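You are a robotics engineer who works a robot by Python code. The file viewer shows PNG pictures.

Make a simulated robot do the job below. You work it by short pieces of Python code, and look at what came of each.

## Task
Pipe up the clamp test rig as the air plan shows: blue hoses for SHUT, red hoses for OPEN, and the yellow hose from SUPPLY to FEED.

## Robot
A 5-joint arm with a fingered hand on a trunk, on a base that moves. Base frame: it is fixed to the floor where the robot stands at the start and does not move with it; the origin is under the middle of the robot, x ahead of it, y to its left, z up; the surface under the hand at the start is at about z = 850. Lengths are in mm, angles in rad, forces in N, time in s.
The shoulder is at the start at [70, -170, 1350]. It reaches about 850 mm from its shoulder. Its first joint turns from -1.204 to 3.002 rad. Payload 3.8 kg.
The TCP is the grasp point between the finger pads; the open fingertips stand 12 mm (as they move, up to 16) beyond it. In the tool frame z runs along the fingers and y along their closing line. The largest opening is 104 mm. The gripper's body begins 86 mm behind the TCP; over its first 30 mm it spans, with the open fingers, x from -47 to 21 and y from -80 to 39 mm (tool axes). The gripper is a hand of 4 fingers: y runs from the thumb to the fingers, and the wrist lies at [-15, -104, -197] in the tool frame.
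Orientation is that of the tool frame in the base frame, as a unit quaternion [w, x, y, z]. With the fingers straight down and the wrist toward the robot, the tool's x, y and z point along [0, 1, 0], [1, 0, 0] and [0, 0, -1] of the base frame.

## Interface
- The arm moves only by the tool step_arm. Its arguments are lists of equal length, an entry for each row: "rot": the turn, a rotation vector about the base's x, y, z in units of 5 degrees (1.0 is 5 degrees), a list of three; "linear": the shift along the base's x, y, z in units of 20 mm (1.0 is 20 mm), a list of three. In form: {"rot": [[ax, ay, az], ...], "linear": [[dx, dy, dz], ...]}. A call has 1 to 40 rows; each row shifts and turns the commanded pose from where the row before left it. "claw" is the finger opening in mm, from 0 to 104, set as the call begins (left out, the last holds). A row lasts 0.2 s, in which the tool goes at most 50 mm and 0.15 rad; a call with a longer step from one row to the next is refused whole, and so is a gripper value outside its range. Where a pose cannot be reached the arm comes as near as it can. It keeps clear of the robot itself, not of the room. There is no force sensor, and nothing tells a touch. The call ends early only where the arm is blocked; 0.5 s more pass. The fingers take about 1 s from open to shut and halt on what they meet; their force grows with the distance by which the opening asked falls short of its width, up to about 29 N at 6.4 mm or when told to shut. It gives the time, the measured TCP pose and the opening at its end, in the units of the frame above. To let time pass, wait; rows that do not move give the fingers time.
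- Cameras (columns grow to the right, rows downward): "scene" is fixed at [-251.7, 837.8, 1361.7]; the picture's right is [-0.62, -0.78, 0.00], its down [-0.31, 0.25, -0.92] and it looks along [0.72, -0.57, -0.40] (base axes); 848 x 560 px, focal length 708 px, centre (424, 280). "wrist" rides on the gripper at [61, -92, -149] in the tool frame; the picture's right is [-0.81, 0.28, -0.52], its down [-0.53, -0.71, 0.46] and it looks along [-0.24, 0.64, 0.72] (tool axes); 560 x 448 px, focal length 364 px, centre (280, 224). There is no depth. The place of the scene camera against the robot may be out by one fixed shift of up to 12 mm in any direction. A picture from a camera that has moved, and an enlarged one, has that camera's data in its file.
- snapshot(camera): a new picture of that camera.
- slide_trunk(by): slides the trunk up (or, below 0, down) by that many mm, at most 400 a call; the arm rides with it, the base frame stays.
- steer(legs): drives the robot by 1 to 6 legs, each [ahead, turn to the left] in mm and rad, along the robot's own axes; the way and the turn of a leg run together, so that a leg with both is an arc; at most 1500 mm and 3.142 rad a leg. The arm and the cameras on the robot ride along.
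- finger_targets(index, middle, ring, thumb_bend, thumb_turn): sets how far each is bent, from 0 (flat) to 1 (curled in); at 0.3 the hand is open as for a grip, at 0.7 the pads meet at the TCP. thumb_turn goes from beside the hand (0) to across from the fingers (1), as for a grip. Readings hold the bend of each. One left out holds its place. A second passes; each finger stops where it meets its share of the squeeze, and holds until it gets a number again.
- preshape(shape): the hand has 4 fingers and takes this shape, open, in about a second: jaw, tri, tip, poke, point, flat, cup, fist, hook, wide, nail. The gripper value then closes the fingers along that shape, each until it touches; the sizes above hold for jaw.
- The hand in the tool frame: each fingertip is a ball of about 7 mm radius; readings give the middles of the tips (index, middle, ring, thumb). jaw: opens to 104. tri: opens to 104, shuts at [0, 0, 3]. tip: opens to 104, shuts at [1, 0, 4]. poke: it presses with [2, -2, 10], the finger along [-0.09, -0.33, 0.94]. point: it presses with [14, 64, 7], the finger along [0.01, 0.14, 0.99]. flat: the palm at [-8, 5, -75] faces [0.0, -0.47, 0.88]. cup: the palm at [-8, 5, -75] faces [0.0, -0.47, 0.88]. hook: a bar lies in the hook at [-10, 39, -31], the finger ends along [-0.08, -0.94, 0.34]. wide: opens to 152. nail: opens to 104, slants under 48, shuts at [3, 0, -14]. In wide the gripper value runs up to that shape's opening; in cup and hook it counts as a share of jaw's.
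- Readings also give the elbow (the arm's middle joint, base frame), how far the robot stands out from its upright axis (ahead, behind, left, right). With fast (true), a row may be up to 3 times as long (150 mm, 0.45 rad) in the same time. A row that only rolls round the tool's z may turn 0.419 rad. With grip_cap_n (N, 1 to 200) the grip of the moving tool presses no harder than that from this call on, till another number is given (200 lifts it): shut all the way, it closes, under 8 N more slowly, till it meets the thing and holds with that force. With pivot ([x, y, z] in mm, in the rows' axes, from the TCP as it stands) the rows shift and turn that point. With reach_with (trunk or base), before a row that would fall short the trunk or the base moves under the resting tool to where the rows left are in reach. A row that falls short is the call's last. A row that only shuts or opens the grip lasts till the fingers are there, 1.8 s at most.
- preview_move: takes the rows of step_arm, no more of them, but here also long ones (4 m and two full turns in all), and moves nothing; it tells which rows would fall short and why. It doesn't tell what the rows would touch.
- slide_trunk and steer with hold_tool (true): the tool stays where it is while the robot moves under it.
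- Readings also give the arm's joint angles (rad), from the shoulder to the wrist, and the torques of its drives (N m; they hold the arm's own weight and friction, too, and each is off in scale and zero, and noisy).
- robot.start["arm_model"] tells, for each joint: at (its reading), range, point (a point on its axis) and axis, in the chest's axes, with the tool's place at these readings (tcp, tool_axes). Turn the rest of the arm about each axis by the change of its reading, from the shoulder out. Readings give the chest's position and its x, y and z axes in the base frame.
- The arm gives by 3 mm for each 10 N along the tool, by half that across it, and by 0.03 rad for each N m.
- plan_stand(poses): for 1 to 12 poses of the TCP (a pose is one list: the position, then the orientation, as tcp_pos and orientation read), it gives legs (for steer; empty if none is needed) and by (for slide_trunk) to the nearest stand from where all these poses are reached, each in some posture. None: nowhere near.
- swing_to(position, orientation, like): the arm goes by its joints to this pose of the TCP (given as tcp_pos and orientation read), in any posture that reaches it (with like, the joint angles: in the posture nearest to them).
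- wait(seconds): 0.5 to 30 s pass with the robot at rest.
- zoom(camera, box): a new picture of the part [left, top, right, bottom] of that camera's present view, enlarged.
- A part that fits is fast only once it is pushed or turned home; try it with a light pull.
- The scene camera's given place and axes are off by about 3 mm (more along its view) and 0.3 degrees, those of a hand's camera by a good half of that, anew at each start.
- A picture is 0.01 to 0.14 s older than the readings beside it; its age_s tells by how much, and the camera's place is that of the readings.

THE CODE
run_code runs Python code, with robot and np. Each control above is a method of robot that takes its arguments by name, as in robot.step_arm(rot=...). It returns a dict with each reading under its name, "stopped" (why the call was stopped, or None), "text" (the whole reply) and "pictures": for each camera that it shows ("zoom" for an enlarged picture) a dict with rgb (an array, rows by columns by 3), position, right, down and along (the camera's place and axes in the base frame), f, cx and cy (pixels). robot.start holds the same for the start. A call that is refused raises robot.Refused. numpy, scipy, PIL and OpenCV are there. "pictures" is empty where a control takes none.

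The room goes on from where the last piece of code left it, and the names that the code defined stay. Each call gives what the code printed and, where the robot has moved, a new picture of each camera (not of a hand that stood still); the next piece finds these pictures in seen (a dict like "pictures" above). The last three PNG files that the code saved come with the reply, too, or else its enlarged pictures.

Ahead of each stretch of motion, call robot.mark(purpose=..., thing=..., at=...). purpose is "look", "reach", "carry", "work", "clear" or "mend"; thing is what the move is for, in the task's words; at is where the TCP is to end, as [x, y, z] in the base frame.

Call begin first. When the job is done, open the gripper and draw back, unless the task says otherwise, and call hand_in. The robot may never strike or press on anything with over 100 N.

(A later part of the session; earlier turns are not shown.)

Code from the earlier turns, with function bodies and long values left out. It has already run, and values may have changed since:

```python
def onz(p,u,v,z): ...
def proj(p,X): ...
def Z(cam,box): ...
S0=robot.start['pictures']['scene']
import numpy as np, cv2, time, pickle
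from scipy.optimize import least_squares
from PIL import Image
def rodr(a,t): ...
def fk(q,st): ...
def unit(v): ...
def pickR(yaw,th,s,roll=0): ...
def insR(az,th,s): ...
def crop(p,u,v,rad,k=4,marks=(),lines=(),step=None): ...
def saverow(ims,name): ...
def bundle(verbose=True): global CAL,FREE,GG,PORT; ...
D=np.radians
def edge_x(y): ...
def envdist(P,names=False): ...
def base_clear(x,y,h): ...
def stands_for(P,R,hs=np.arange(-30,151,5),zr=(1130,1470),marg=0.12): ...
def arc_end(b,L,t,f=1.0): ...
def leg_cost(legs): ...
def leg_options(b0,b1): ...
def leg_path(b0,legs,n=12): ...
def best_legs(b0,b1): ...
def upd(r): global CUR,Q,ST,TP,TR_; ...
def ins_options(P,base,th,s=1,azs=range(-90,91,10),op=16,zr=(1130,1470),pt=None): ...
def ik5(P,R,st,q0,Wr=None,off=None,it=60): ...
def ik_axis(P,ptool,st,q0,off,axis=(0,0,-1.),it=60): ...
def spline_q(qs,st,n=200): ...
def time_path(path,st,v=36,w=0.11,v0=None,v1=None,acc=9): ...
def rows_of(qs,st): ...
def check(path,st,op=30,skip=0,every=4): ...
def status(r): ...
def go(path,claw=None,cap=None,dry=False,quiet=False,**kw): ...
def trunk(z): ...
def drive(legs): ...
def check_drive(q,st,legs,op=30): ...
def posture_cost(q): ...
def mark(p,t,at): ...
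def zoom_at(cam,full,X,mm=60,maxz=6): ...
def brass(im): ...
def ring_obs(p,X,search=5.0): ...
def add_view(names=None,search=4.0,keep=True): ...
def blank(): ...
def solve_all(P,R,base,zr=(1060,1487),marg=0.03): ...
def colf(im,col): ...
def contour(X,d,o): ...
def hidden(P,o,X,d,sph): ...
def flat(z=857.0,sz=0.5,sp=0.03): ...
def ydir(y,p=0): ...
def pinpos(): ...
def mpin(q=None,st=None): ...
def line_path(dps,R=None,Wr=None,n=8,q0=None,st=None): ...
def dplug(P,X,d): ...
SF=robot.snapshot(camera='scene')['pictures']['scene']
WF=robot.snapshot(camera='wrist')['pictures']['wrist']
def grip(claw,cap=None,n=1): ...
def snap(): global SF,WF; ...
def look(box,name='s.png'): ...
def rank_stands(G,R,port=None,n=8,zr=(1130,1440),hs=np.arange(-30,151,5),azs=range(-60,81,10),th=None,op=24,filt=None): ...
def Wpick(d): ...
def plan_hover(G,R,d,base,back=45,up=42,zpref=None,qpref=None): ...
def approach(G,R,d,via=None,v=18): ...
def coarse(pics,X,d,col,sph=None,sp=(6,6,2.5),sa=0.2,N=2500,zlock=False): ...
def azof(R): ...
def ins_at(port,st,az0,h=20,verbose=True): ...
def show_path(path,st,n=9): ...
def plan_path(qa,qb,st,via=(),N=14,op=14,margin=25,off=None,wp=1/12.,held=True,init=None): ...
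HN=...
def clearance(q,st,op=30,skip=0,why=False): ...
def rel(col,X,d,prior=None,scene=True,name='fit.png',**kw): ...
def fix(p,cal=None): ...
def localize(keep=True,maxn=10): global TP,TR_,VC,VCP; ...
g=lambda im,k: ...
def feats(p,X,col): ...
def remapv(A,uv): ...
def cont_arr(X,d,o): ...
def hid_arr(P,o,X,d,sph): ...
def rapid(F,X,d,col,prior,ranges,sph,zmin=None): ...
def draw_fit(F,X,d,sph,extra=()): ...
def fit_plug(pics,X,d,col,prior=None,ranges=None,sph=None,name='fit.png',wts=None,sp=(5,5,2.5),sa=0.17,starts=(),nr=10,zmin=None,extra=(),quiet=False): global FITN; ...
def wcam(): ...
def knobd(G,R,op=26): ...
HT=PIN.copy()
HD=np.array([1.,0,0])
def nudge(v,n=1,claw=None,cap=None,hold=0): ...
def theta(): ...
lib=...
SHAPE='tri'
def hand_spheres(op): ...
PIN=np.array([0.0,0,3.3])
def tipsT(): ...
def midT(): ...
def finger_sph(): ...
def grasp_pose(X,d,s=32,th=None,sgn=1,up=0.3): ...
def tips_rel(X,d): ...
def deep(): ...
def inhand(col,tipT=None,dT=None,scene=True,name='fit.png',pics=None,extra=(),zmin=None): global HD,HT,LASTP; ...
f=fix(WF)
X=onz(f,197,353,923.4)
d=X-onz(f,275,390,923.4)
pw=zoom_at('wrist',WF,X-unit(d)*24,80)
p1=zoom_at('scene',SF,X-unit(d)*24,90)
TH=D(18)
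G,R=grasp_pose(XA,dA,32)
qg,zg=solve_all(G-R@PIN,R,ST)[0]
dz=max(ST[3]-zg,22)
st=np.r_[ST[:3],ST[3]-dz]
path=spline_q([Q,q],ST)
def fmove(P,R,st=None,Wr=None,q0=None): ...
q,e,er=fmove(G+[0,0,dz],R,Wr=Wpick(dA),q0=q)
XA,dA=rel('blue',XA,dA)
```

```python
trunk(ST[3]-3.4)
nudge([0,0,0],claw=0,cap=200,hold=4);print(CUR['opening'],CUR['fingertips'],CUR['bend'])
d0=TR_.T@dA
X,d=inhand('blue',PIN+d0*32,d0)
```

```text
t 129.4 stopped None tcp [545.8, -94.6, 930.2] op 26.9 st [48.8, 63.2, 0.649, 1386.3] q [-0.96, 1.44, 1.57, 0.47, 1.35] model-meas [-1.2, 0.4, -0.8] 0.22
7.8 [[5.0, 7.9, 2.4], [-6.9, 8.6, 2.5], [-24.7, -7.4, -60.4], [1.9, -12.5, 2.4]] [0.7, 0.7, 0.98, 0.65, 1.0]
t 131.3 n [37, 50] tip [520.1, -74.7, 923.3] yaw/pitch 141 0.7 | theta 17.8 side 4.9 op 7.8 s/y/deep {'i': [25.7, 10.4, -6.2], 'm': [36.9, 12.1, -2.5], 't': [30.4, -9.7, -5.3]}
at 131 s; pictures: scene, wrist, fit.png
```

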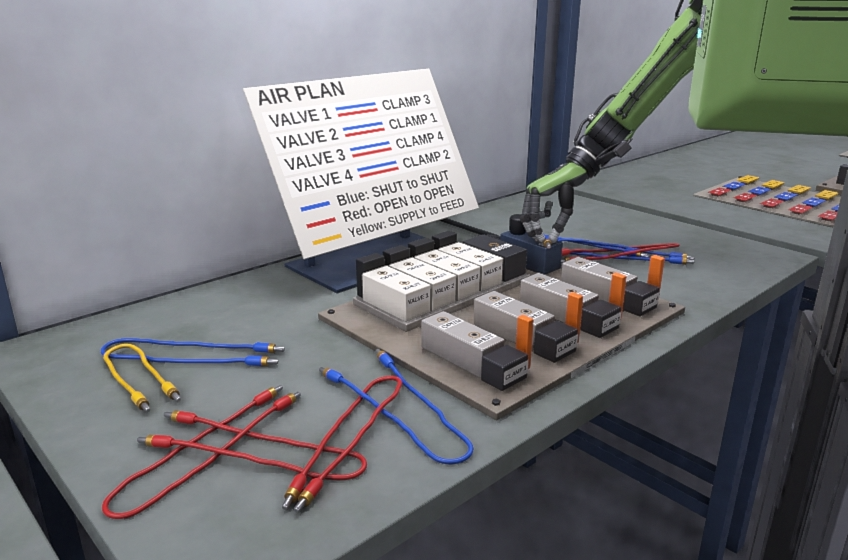

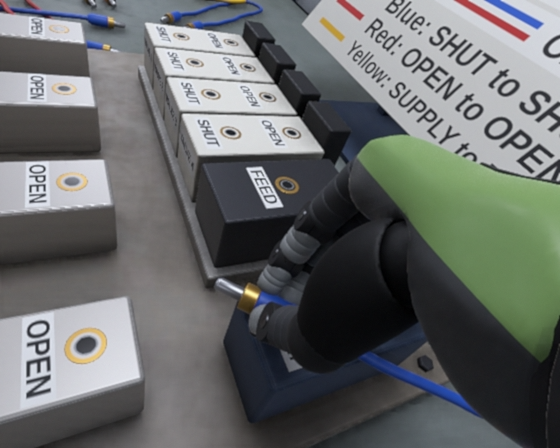

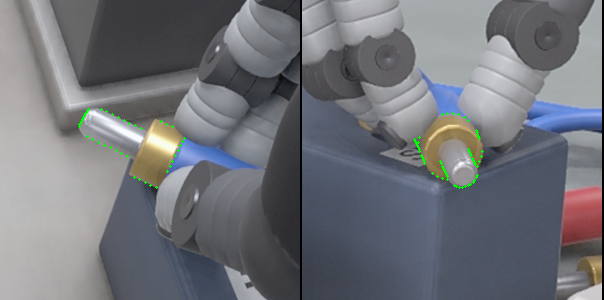

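```python
ps=zoom_at('scene',S0,TP+[15,0,10],95);Image.fromarray(g(ps['rgb'],0.75)).save('s.png')
print(CUR['joint torques'],CUR['text'][-400:])
```

```text
[-1.03, 8.58, -0.66, -0.51, -0.16, -0.33, -0.09] t torques: [-1.03, 8.58, -0.66, -0.51, -0.16, -0.33, -0.09]
elbow: [394.9, -313.3, 1333.0]
joints allow a turn about the tool's z of: [0.0, 0.0]
trunk travel left (down, up): [-839.0, 101.0]
robot x, y, heading: [49.5, 60.1, 0.646]
stands out: [351.0, 272.0, 309.0, 589.0]
chest position: [50.7, 64.3, 1386.6]
chest axes: [[0.7966, 0.6046, 0.0006], [-0.6046, 0.7966, -0.0007], [-0.0009, 0.0001, 1.0]]
at 131 s; pictures: s.png
```

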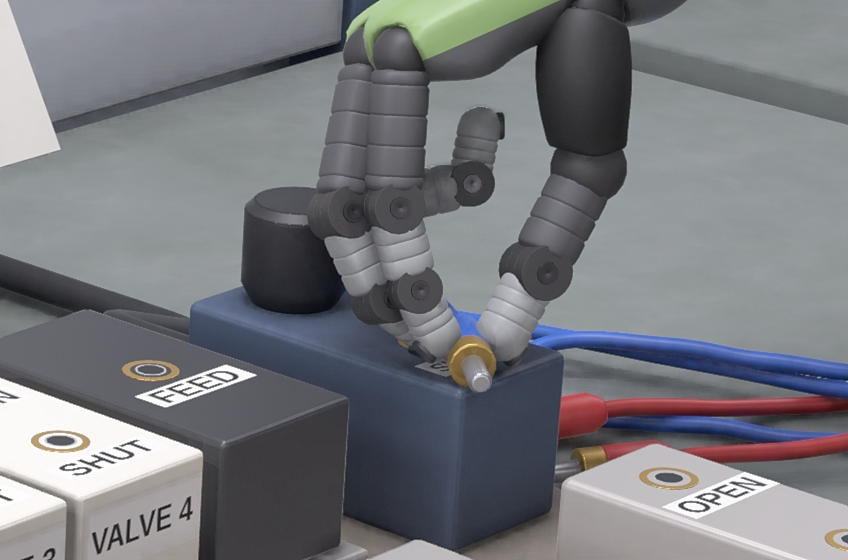

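```python
trunk(ST[3]+9);print(CUR['joint torques'],CUR['fingertips'])
X,d=inhand('blue')
```

```text
t 132.3 stopped None tcp [545.0, -95.3, 936.4] op 3.3 st [51.4, 62.6, 0.649, 1395.7] q [-0.96, 1.42, 1.57, 0.47, 1.34] model-meas [0.1, -0.6, 0.3] 0.09
[1.0, 9.8, -0.6, 0.92, -0.2, 0.69, 0.08] [[8.5, 4.3, 2.0], [-10.4, -0.1, -0.3], [-24.8, -5.3, -64.7], [-0.4, 6.4, -4.1]]
t 132.3 n [7, 12] tip [517.9, -75.5, 923.9] yaw/pitch 149 -26.5 | theta 44.1 side -5.5 op 3.3 s/y/deep {'i': [28.5, 1.9, -0.9], 'm': [43.1, -4.0, 10.6], 't': [39.3, 2.9, 0.9]}
at 133 s; pictures: scene, wrist, fit.png
```

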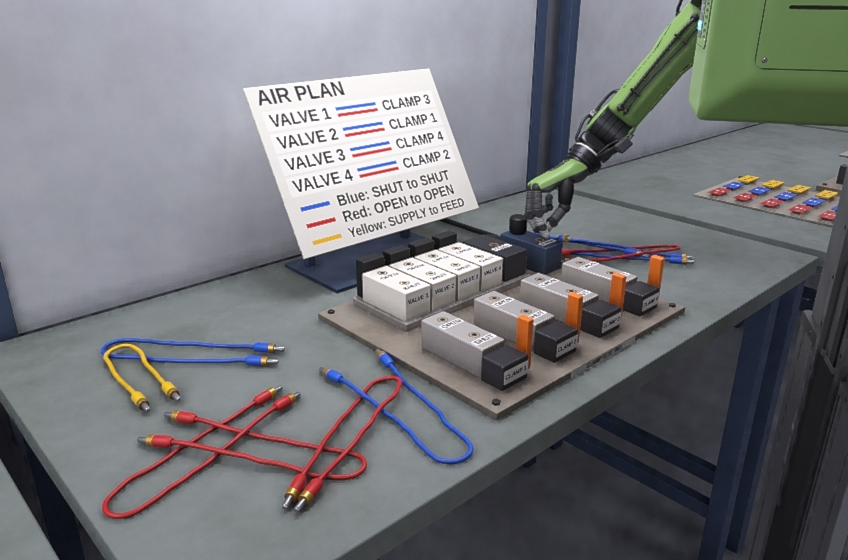

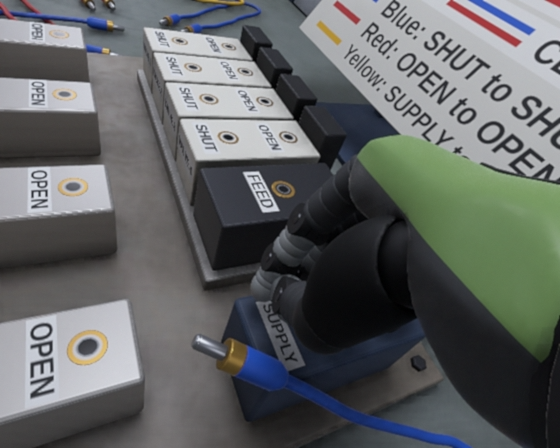

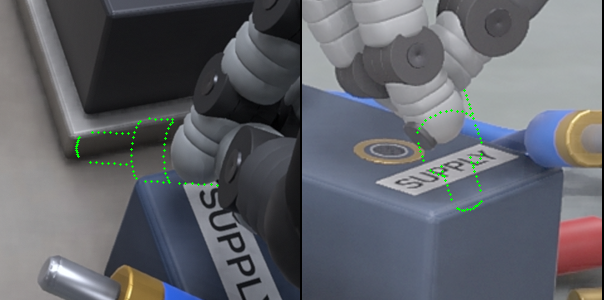

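```python
localize();f=fix(WF);X=onz(f,194,341,924);d=X-onz(f,288,379,922)
pw=zoom_at('wrist',WF,X-unit(d)*50,130);p1=zoom_at('scene',SF,X-unit(d)*40,130)
XA,dA=fit_plug([pw,p1],X,d,'blue',None,sph=finger_sph(),sp=(5,5,5))
Image.fromarray(pw['rgb']).save('w.png');Image.fromarray(p1['rgb']).save('s.png')
```

```text
loc ['C4O', 'FEED', 'C3O', 'V4S', 'V4O', 'V3S', 'C2O', 'V3O', 'V2S', 'V2O'] shift [0.1, 0.9, 0.5] cost 0.6
fit n [74, 52] err 0.14 tip [501.9, -108.1, 937.0] yaw 152.9 pitch 19.4
at 133 s; pictures: fit.png, w.png, s.png
```

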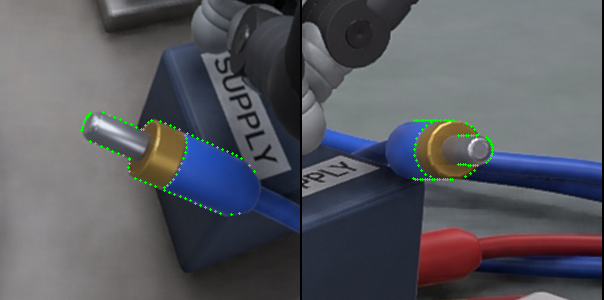

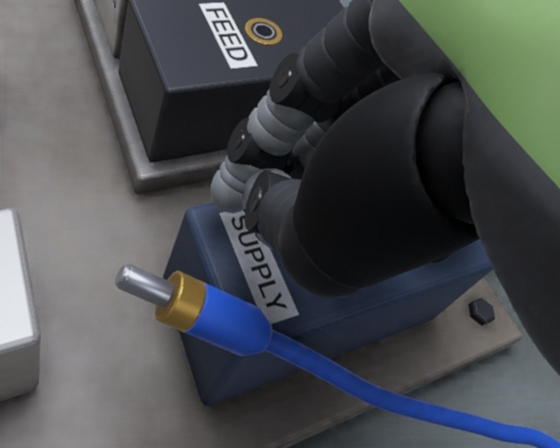

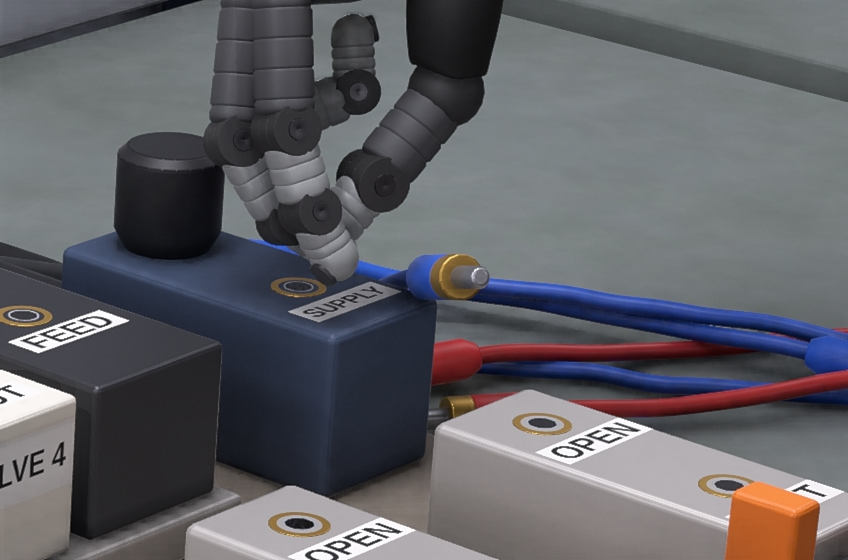

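```python
mark('mend','blue hose',TP+[0,0,50])
trunk(ST[3]+50)
upd(robot.preshape(shape='nail'));print(CUR['fingertips'],CUR['bend'])
nudge([0,0,0],claw=14,hold=4);print(CUR['opening'],CUR['fingertips'],CUR['bend'])
ps=zoom_at('scene',S0,TP+[0,0,22],62);Image.fromarray(g(ps['rgb'],0.75)).save('s.png')
f=fix(ps);print(f['f']/((TP-f['position'])@f['along']),proj(f,np.array(CUR['fingertips'])@TR_.T+TP),proj(f,TP),TR_.T@unit(TP-f['position']))
```

```text
t 133.8 stopped None tcp [546.4, -95.0, 985.2] op 0.1 st [52.0, 63.2, 0.649, 1444.3] q [-0.96, 1.43, 1.57, 0.47, 1.35] model-meas [-0.6, 0.4, 0.4] 0.06
[[2.5, 54.4, 4.2], [-8.8, -6.8, -44.1], [-25.0, -7.3, -56.0], [-0.1, -51.8, 3.0]] [0.33, 0.92, 0.96, 0.35, 0.99]
13.5 [[3.3, 13.8, -14.3], [-8.5, -3.3, -47.2], [-24.9, -6.2, -55.6], [2.5, -14.9, -15.0]] [0.73, 0.93, 0.95, 0.5, 1.0]
3.379639364313642 [[380.64 299.5 ]
 [436.19 193.89]
 [432.96 169.21]
 [474.81 304.91]] [418.78 351.95] [-0.96 -0.27 -0.03]
at 138 s; pictures: scene, wrist, s.png
```

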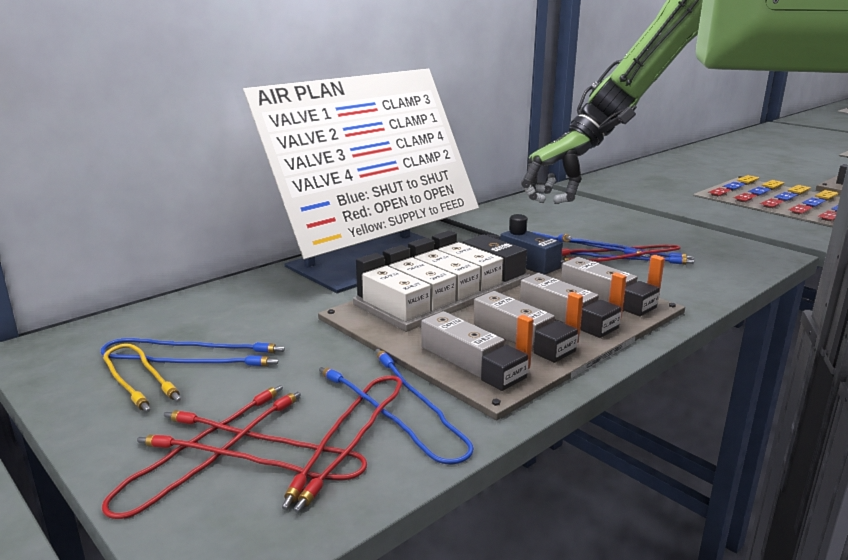

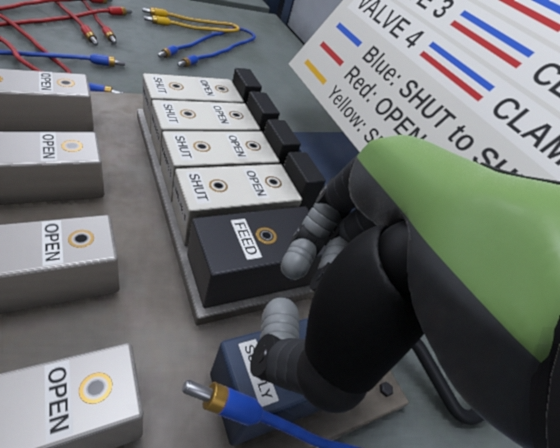

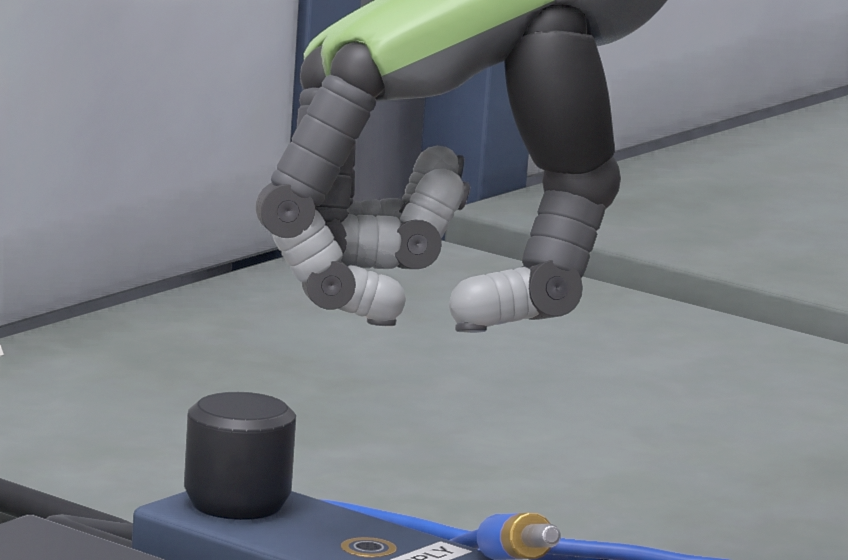

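```python
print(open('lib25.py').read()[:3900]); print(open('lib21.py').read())
snap()
from PIL import Image
Image.fromarray(SF['rgb']).save('s.png');Image.fromarray(WF['rgb']).save('w.png')
```

```text
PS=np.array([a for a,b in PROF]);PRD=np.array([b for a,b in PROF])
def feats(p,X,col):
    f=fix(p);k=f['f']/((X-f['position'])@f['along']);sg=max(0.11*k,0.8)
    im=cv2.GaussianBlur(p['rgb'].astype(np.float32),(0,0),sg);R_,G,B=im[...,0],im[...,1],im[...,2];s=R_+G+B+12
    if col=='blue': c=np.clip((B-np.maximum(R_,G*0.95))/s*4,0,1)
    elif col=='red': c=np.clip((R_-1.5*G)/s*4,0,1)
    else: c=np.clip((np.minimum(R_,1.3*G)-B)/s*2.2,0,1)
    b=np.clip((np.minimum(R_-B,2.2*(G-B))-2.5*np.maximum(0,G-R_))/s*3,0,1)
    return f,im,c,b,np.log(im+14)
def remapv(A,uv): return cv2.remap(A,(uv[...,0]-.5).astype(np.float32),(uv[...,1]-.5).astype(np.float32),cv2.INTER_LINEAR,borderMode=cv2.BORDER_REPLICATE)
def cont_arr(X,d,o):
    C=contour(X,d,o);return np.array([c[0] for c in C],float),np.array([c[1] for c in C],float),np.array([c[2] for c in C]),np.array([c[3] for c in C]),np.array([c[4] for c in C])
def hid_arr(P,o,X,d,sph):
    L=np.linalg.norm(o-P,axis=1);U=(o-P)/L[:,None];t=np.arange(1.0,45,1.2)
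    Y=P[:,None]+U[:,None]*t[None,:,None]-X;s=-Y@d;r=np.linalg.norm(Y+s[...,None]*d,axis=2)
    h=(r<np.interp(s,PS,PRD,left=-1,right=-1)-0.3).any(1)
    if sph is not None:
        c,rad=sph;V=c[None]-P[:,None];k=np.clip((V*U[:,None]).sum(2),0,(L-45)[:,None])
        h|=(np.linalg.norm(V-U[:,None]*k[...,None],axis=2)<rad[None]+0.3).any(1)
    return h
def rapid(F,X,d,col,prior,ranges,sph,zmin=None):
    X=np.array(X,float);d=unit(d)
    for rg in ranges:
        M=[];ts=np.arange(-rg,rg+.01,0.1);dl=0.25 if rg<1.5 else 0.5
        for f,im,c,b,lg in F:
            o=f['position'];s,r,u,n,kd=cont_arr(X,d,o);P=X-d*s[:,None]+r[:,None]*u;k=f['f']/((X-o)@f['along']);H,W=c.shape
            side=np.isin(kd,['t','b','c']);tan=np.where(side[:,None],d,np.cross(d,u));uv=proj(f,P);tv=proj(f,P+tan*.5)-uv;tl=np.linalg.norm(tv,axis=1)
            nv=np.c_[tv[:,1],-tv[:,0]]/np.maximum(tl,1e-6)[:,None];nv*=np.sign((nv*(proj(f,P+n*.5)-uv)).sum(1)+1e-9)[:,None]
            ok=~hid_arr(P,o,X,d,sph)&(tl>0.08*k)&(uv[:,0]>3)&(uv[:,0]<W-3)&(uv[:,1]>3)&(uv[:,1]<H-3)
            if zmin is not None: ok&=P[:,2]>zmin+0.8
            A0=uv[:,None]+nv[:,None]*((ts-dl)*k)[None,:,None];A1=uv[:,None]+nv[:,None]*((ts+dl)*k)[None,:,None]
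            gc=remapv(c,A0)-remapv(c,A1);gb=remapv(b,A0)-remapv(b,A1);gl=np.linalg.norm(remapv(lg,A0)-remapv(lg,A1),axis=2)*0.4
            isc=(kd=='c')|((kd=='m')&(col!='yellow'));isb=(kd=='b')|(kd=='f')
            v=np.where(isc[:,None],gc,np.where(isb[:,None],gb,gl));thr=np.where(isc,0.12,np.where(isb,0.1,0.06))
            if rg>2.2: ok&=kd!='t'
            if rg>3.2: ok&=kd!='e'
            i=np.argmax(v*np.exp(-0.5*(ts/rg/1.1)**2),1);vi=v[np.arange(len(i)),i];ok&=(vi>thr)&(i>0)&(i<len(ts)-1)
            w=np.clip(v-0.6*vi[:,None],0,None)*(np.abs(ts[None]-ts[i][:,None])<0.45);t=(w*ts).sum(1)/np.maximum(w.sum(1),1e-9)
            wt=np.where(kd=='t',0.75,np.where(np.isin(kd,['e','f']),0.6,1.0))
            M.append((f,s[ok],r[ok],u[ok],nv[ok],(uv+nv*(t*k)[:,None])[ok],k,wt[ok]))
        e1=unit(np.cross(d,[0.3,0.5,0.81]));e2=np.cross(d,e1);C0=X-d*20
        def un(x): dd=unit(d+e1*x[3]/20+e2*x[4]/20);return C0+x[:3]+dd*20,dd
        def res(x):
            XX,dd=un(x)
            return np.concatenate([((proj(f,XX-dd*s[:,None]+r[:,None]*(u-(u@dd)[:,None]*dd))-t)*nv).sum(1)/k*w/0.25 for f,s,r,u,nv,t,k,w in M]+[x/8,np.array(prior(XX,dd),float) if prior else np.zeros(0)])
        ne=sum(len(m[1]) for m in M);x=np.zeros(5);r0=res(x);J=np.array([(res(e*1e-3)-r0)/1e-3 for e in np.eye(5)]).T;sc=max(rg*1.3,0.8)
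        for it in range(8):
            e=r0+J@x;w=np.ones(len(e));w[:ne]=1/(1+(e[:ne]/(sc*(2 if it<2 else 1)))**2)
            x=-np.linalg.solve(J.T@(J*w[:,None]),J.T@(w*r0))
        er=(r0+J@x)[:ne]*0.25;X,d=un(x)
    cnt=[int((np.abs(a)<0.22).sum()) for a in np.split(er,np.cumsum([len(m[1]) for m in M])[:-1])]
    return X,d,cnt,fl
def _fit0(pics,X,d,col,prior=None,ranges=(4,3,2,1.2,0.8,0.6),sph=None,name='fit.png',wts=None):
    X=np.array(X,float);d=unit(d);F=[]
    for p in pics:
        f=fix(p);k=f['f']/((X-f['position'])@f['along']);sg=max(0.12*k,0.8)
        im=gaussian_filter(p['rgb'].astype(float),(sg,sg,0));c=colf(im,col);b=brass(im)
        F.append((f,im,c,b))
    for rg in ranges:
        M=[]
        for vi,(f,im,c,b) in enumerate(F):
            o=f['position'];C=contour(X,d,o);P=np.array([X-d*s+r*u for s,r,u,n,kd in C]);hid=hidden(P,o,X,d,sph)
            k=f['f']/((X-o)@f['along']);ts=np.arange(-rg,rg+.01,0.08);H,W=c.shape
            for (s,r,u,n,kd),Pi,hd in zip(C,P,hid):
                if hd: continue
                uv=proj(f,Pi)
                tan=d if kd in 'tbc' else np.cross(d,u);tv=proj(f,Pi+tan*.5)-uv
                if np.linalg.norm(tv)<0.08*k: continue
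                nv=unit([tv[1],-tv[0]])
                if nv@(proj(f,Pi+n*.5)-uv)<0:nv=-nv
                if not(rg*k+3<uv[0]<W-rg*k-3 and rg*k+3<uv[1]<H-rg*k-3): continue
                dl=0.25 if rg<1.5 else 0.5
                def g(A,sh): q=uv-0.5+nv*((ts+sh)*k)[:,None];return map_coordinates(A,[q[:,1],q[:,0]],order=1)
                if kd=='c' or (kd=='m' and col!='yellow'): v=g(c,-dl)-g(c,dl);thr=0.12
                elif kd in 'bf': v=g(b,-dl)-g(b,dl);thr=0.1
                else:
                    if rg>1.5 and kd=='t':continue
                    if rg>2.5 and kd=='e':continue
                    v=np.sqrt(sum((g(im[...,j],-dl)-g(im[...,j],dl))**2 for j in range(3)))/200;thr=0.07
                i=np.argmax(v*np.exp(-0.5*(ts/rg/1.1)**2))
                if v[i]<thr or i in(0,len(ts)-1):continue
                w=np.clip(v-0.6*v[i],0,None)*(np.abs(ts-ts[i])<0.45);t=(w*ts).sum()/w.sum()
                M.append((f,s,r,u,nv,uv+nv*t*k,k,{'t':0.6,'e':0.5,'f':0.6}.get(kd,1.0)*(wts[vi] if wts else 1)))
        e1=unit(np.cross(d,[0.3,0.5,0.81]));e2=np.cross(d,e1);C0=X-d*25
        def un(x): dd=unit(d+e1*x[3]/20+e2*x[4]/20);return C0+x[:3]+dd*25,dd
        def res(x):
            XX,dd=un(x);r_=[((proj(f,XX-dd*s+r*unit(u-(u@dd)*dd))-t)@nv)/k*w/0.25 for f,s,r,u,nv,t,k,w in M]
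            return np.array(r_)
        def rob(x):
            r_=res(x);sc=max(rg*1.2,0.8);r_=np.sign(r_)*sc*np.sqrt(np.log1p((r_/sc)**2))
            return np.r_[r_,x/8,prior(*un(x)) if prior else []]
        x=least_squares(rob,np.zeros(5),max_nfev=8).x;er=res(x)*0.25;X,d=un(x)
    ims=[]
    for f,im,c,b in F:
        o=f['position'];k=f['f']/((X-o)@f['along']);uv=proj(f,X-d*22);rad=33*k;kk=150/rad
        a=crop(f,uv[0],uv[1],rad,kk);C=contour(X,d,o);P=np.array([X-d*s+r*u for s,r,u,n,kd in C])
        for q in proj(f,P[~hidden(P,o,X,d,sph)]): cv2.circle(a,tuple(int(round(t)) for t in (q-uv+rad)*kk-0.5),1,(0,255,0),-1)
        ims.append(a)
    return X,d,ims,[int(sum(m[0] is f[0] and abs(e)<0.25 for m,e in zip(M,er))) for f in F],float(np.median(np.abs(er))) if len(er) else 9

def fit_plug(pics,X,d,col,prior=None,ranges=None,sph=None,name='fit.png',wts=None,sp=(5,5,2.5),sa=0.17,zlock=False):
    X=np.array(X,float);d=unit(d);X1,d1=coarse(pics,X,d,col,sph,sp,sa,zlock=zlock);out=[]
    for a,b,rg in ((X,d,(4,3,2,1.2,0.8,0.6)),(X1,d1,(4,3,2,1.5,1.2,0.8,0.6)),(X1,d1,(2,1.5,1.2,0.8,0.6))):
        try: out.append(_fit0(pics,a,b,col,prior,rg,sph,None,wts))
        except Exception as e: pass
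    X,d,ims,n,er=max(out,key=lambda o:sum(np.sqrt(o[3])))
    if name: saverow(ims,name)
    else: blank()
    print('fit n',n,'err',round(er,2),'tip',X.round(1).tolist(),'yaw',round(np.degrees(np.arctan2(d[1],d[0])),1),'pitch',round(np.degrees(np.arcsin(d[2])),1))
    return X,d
at 138 s; pictures: s.png, w.png
```

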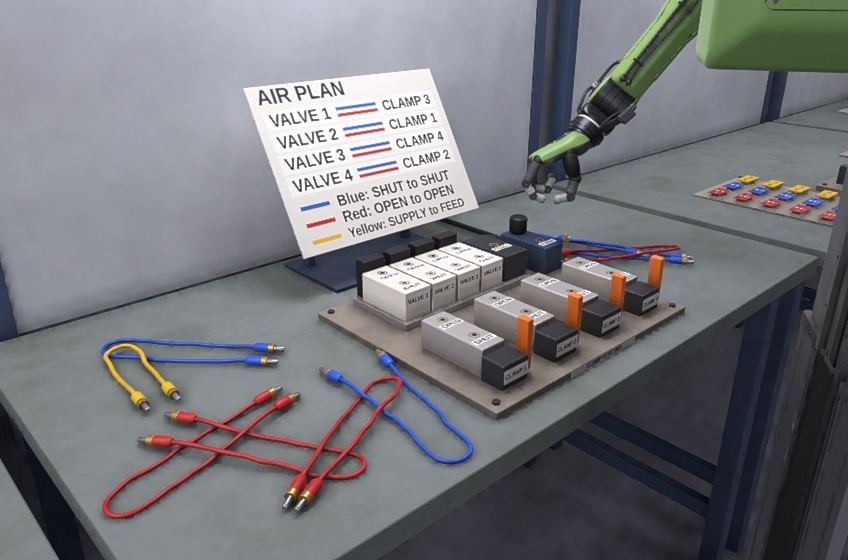

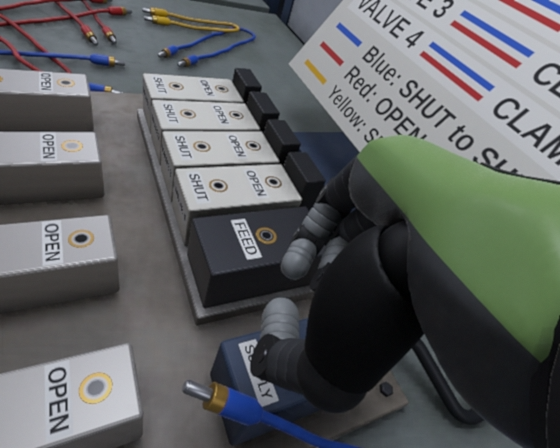

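```python
T=np.array(CUR['fingertips']);print(T,CUR['opening'],TR_.round(2),TP)
mid=TP+TR_@((T[0]+T[3])/2)
p1=zoom_at('scene',SF,mid,90);p2=zoom_at('wrist',WF,mid,70)
ims=[]
for p in (p1,p2):
    f=fix(p);uv=proj(f,mid);k=f['f']/((mid-f['position'])@f['along']);rad=36*k
    ims.append(g(crop(f,uv[0],uv[1],rad,300/rad),0.7) if callable(g) else crop(f,uv[0],uv[1],rad,300/rad))
saverow(ims,'a.png')
print([k for k in CUR.keys()])
print(CUR['text'])
```

```text
[[  3.3  13.8 -14.3]
 [ -8.5  -3.3 -47.2]
 [-24.9  -6.2 -55.6]
 [  2.5 -14.9 -15. ]] 13.5 [[-0.8   0.56 -0.2 ]
 [ 0.51  0.82  0.25]
 [ 0.31  0.1  -0.95]] [546.4 -94.8 985.5]
['stopped', 'text', 't', 'tcp_pos', 'orientation', 'opening', 'shape', 'bend', 'fingertips', 'joint angles', 'joint torques', 'elbow', "joints allow a turn about the tool's z of", 'trunk travel left (down, up)', 'robot x, y, heading', 'stands out', 'chest position', 'chest axes', 'pictures']
t: 137.6
tcp_pos: [546.4, -94.8, 985.5]
orientation: [-0.134, 0.284, 0.945, 0.094]
opening: 13.5
shape: nail
bend: [0.73, 0.93, 0.95, 0.5, 1.0]
fingertips: [[3.3, 13.8, -14.3], [-8.5, -3.3, -47.2], [-24.9, -6.2, -55.6], [2.5, -14.9, -15.0]]
joint angles: [-0.962, 1.426, 0.0, 1.573, 0.0, 0.466, 1.346]
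joint torques: [1.39, 9.98, -0.39, 0.61, -0.16, 0.63, 0.11]
elbow: [394.6, -309.3, 1392.0]
joints allow a turn about the tool's z of: [0.0, 0.0]
trunk travel left (down, up): [-898.0, 42.0]
robot x, y, heading: [49.5, 60.1, 0.646]
stands out: [354.0, 272.0, 309.0, 590.0]
chest position: [51.8, 63.4, 1444.3]
chest axes: [[0.7966, 0.6045, 0.0], [-0.6045, 0.7966, 0.0003], [0.0002, -0.0002, 1.0]]
at 138 s; pictures: a.png
```

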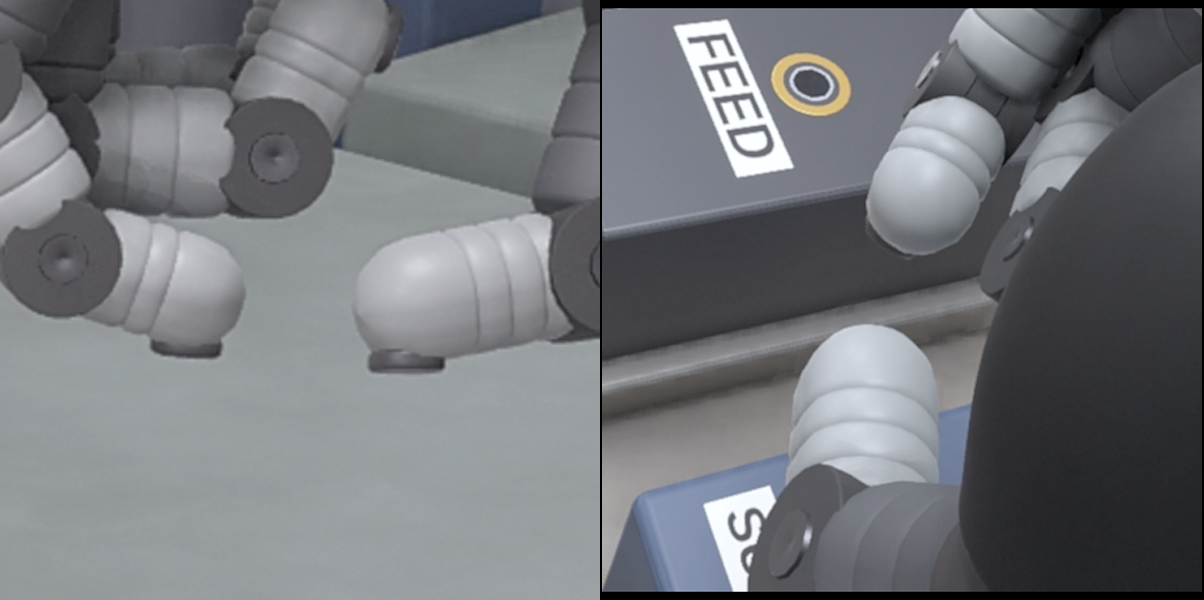

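```python
FLOG=[]
def fshow(tag=''):
    FLOG.append((CUR['shape'],list(CUR['bend']),np.array(CUR['fingertips'])))
    print(tag,'t',CUR['t'],CUR['shape'],'op',CUR['opening'],'bend',CUR['bend'],CUR['fingertips'],CUR['stopped'] or '')
def ft(**k):
    r=upd(robot.finger_targets(**{a:float(b) for a,b in k.items()}));fshow(str(k));return r
mark('reach','blue hose plug',XA-dA*33)
r=upd(robot.preshape(shape='tip'));SHAPE='tip';fshow('tip')
ft(index=0.6,ring=0.0,thumb_bend=0.6)
print(CUR['text'][:400])
```

```text
tip t 138.5 tip op 92.3 bend [0.33, 0.93, 0.95, 0.33, 0.97] [[-0.2, 56.2, 2.5], [-8.5, -3.3, -47.2], [-24.9, -6.2, -55.6], [1.1, -58.3, 2.2]] 
{'index': 0.6, 'ring': 0.0, 'thumb_bend': 0.6} t 140.1 fingers op 27.5 bend [0.59, 0.93, 0.79, 0.6, 0.98] [[5.9, 20.5, 4.0], [-8.5, -3.3, -47.2], [-27.4, 3.9, -27.7], [6.1, -21.6, 3.4]] 
t: 140.1
tcp_pos: [546.4, -94.8, 985.5]
orientation: [-0.134, 0.284, 0.945, 0.094]
opening: 27.5
shape: fingers
bend: [0.59, 0.93, 0.79, 0.6, 0.98]
fingertips: [[5.9, 20.5, 4.0], [-8.5, -3.3, -47.2], [-27.4, 3.9, -27.7], [6.1, -21.6, 3.4]]
joint angles: [-0.962, 1.426, 0.0, 1.573, 0.0, 0.466, 1.346]
joint torques: [1.44, 10.0, -0.68, 0.45, -0.13, 0.64, 0.09]
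elbow: [394.6, -309.3, 1392.0]
trunk tr
at 140 s; pictures: scene, wrist
```

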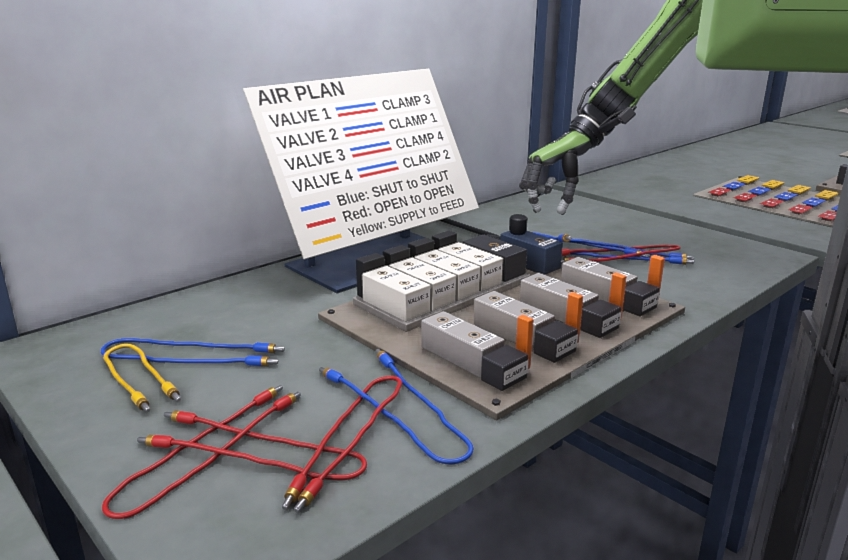

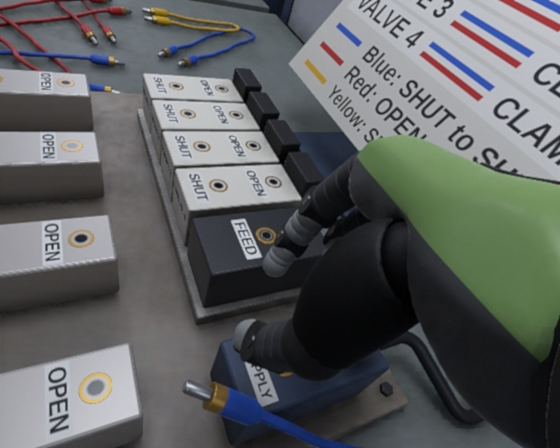

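```python
r=robot.snapshot(camera='scene');print({k:r[k] for k in r if k in('t','bend','fingertips','opening','text')})
SF=r['pictures']['scene']
mid=TP+TR_@np.array([0,10,-25.])
p1=zoom_at('scene',SF,mid,150)
Image.fromarray(p1['rgb']).save('a.png')
```

```text
{'text': 'taken'}
at 140 s; pictures: a.png
```

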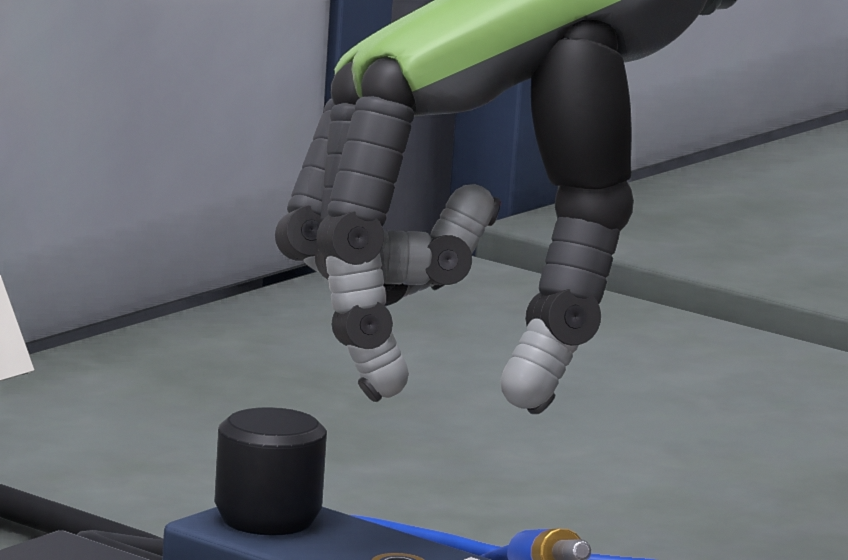

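```python
ft(ring=0.0)
mid=TP+TR_@np.array([0,25,-25.])
p1=zoom_at('scene',SF,mid,170)
Image.fromarray(p1['rgb']).save('a.png')
```

```text
{'ring': 0.0} t 141.4 fingers op 27.2 bend [0.59, 0.93, 0.44, 0.6, 0.98] [[5.7, 19.7, 3.4], [-8.5, -3.3, -47.2], [-28.3, 44.2, -7.8], [6.1, -21.6, 3.4]]
at 141 s; pictures: scene, wrist, a.png
```

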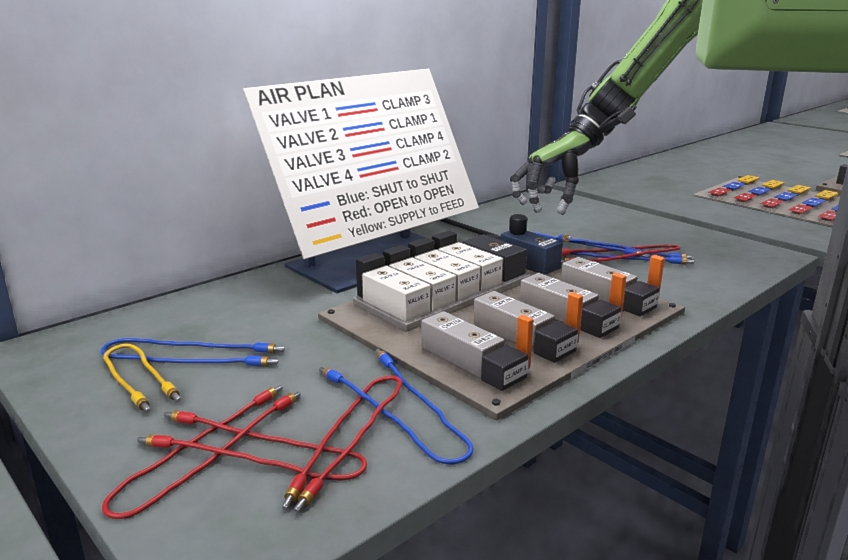

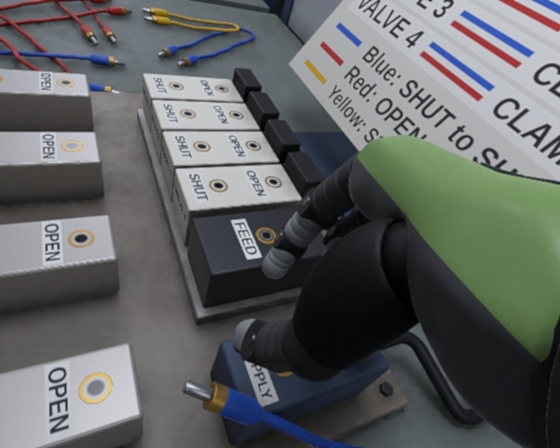

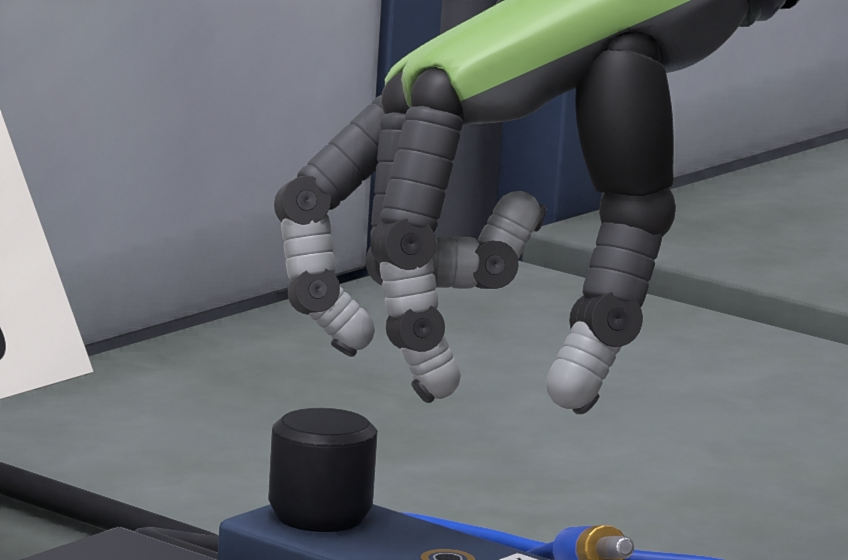

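```python
f1=fix(p1)
def backT(u,v,x):
    o=TR_.T@(f1['position']-TP);dd=TR_.T@unit(f1['along']+f1['right']*(u-f1['cx'])/f1['f']+f1['down']*(v-f1['cy'])/f1['f'])
    return (o+dd*(x-o[0])/dd[0]).round(1)
# hub faces are about 8 mm toward +x of the finger's middle plane
for n,u,v,x in [('iMCP',432,92,8),('iPIP',412,244,6+8.5),('iDIP',423,330,6+7.5),('itip',440,378,5.7),('rPIP',305,200,-28+8.5),('rDIP',316,289,-28+7.5),('rtip',352,326,-28.3),('mDIP',495,264,-9.5+7.5),('mtip',520,213,-8.5),('tIP',620,320,6+8.5),('ttip',573,384,6.1),('tMCP',638,214,6),('tCMC',634,55,4)]:
    print(n,backT(u,v,x))
print(proj(f1,np.array(CUR['fingertips'])@TR_.T+TP).round())
```

```text
iMCP [  8.   29.7 -80.7]
iPIP [ 14.5  33.3 -34.7]
iDIP [13.5 27.4 -9.4]
itip [ 5.7 18.8  4.2]
rPIP [-19.5  59.3 -47.4]
rDIP [-20.5  53.2 -20.7]
rtip [-28.3  39.1 -10.6]
mDIP [ -2.    2.9 -31.7]
mtip [ -8.5  -5.3 -48.2]
tIP [ 14.5 -32.6 -17.2]
ttip [  6.1 -22.4   2.8]
tMCP [  6.  -37.8 -49.8]
tCMC [  4.  -32.6 -97.4]
[[437. 375.]
 [513. 216.]
 [335. 334.]
 [570. 386.]]
at 141 s; pictures: none, as the robot has not moved
```

```python
src='''
FL=(46.2,26.0,16.2)
def fchain(p_,m_,mcp=(29.5,-80.7)):
    a=np.radians([m_,m_+p_,m_+1.73*p_+2]);P=np.array(mcp)+np.cumsum(np.array(FL)[:,None]*np.c_[-np.sin(a),np.cos(a)],0)
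    return P
def finger_pts(tip,x0):
    mcp=(29.5,-80.7) if x0>-20 else (28.5,-82.0)
    r=min((least_squares(lambda v:fchain(v[0],v[1],mcp)[2]-np.array(tip[1:]),v0,bounds=([0,-70],[110,60])) for v0 in ([20,-10],[70,0])),key=lambda r:r.cost)
    P=fchain(r.x[0],r.x[1],mcp);xs=x0+(tip[0]-x0)*np.array([0.5,0.8])
    return np.array([[x0,*mcp],[xs[0],*P[0]],[xs[1],*P[1]],list(tip)]),r.x
_FC={}
def fpts(tip,x0):
    k=(tuple(np.round(tip,0)),x0)
    if k not in _FC:_FC[k]=finger_pts(np.array(tip,float),x0)[0]
    return _FC[k]
RING=np.array([-30,100,-32.]);MIDF=np.array([-10,-10.5,-34.])
PIN=np.array([6.0,0,3.6]);SHAPE='tip'
HN=['itip','ttip','idip','ipip','iprox','imcp','tip_','tmcp','thenar','tbase','mtip','mdip','mpip','mprox','rtip','rdip','rpip','rprox','rmcp','palm1','palm2','palm3','palm4','flange','wr1','wrist','cam','cam2']+['fa']*4+['ua']*4
def hand_spheres(op,it=None,tt=None,mt=None,rt=None):
    h=op/2+7;it=[6,h,3.8] if it is None else it;tt=np.array([6,-h,3.3] if tt is None else tt)
    I=fpts(it,9);M=fpts(MIDF if mt is None else mt,-10);Rg=fpts(RING if rt is None else rt,-29);hh=-tt[1]
    S=[[*it,7],[*tt,7.6],[*I[2],9],[*I[1],10],[*(I[0]+I[1])/2,9.5],[10,28,-80,13],
       [tt[0],-hh*0.85-14,-17.5,10],[5,-hh*0.5-27,-49,12],[5,-hh*0.3-29,-70,16],[4,-36,-90,19],
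       [*M[3],7.5],[*M[2],8.5],[*M[1],10],[*(M[0]+M[1])/2,9.5],[*Rg[3],8.5],[*Rg[2],9],[*Rg[1],10],[*(Rg[0]+Rg[1])/2,9.5],[-32,28,-81,14],
       [-30,0,-92,17],[-28,-30,-108,20],[2,0,-97,17],[0,-28,-112,21],[-15,-62,-140,39],[-15,-82,-168,42],[-15,-104,-197,48],[64,-99,-157,21],[45,-100,-165,12]]
    return np.array(S,float)
def tipsT():
    T=np.array(CUR['fingertips']);return {'i':T[0],'t':T[3]}
def midT():
    T=np.array(CUR['fingertips']);return (T[0]+T[3])/2
def finger_sph():
    T=np.array(CUR['fingertips']);S=hand_spheres(0,T[0],T[3],T[1],T[2]);S[[2,3,6,11,12,14,15,16],3]-=1.2
    S=np.vstack([S[:26],(S[0]+S[2])/2,(S[1]+S[6])/2,(S[2]+S[3])/2,(S[6]+S[7])/2,(S[10]+S[11])/2,(S[14]+S[15])/2])
    return S[:,:3]@TR_.T+TP,S[:,3]
def grasp_pose(X,d,s=33,th=None,sgn=1,up=0.0,roll=0.0):
    th=TH if th is None else th
    R=rodr(d,-sgn*roll)@pickR(np.arctan2(d[1],d[0]),th+np.arcsin(d[2]),sgn)
    return X-d*s+[0,0,up],R
'''
open('lib30.py','w').write(src);exec(src)
for t,x0 in (([5.7,19.7,3.4],9),([-8.5,-3.3,-47.2],-10),([-28.3,44.2,-7.8],-29),([-27.4,3.9,-27.7],-29),([-27,8,0],-29),([-28,60,0],-29)): print(finger_pts(t,x0))
snap()
pics=[zoom_at('wrist',WF,XA-dA*20,85),zoom_at('scene',SF,XA-dA*20,90)]
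XA,dA=fit_plug(pics,XA,dA,'blue',None,None,finger_sph(),'fit.png',sp=(2,2,2),sa=0.1)
p=Z('scene',[540,200,720,319]);Image.fromarray(g(p['rgb'],0.8)).save('a.png')
```

```text
(array([[  9.  ,  29.5 , -80.7 ],
       [  7.35,  35.93, -34.95],
       [  6.36,  28.94,  -9.9 ],
       [  5.7 ,  19.7 ,   3.4 ]]), array([23.57, -8.  ]))
(array([[-10.  ,  29.5 , -80.7 ],
       [ -9.25,  30.22, -34.51],
       [ -8.8 ,   4.27, -32.88],
       [ -8.5 ,  -3.3 , -47.2 ]]), array([87.3 , -0.89]))
(array([[-29.  ,  28.5 , -82.  ],
       [-28.65,  57.42, -45.97],
       [-28.44,  54.73, -20.11],
       [-28.3 ,  44.2 ,  -7.8 ]]), array([ 44.68, -38.75]))
(array([[-29.  ,  28.5 , -82.  ],
       [-28.2 ,  40.6 , -37.41],
       [-27.72,  19.26, -22.56],
       [-27.4 ,   3.9 , -27.7 ]]), array([ 70.34, -15.18]))
(array([[-29.  ,  28.5 , -82.  ],
       [-28.  ,  29.22, -35.81],
       [-27.4 ,  18.99, -11.9 ],
       [-27.  ,   8.  ,   0.  ]]), array([24.05, -0.89]))
(array([[-29.  ,  28.5 , -82.  ],
       [-28.5 ,  49.17, -40.68],
       [-28.2 ,  57.23, -15.96],
       [-28.  ,  60.  ,   0.  ]]), array([  8.51, -26.57]))
fit n [70, 49] err 0.12 tip [502.2, -107.7, 937.7] yaw 153.4 pitch 20.4
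at 141 s; pictures: fit.png, a.png
```

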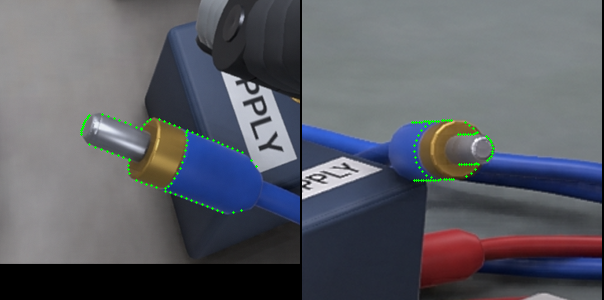

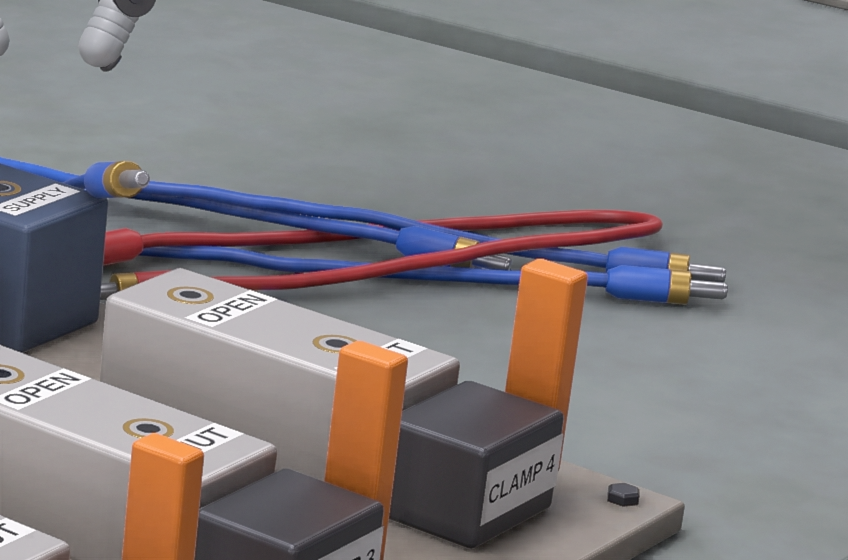

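```python
for th in (34,38,42,46):
    for ro in (-20,-10,0,10,20,30,40,50,60,75):
        G,R=grasp_pose(XA,dA,33,D(th),1,0,D(ro))
        for q,z in solve_all(G-R@PIN,R,ST[:3],(1100,1487),0.05):
            st=np.r_[ST[:3],z];print(th,ro,'z',round(z),q.round(2),clearance(q,st,28,2,True),round(knobd(q,st,28),1) if 'knobd' in globals() else '', 'ytool',R[:,1].round(2))
import inspect
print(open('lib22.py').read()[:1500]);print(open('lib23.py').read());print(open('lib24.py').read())
```

```text
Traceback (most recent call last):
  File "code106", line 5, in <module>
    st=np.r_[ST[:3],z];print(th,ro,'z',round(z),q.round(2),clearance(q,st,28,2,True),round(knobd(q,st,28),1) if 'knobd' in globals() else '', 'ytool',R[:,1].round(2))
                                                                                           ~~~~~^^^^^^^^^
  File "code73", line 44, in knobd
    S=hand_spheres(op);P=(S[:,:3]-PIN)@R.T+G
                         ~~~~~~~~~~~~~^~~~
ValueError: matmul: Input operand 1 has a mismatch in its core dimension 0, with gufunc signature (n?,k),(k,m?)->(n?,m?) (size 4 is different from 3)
at 141 s; pictures: none, as the robot has not moved
```

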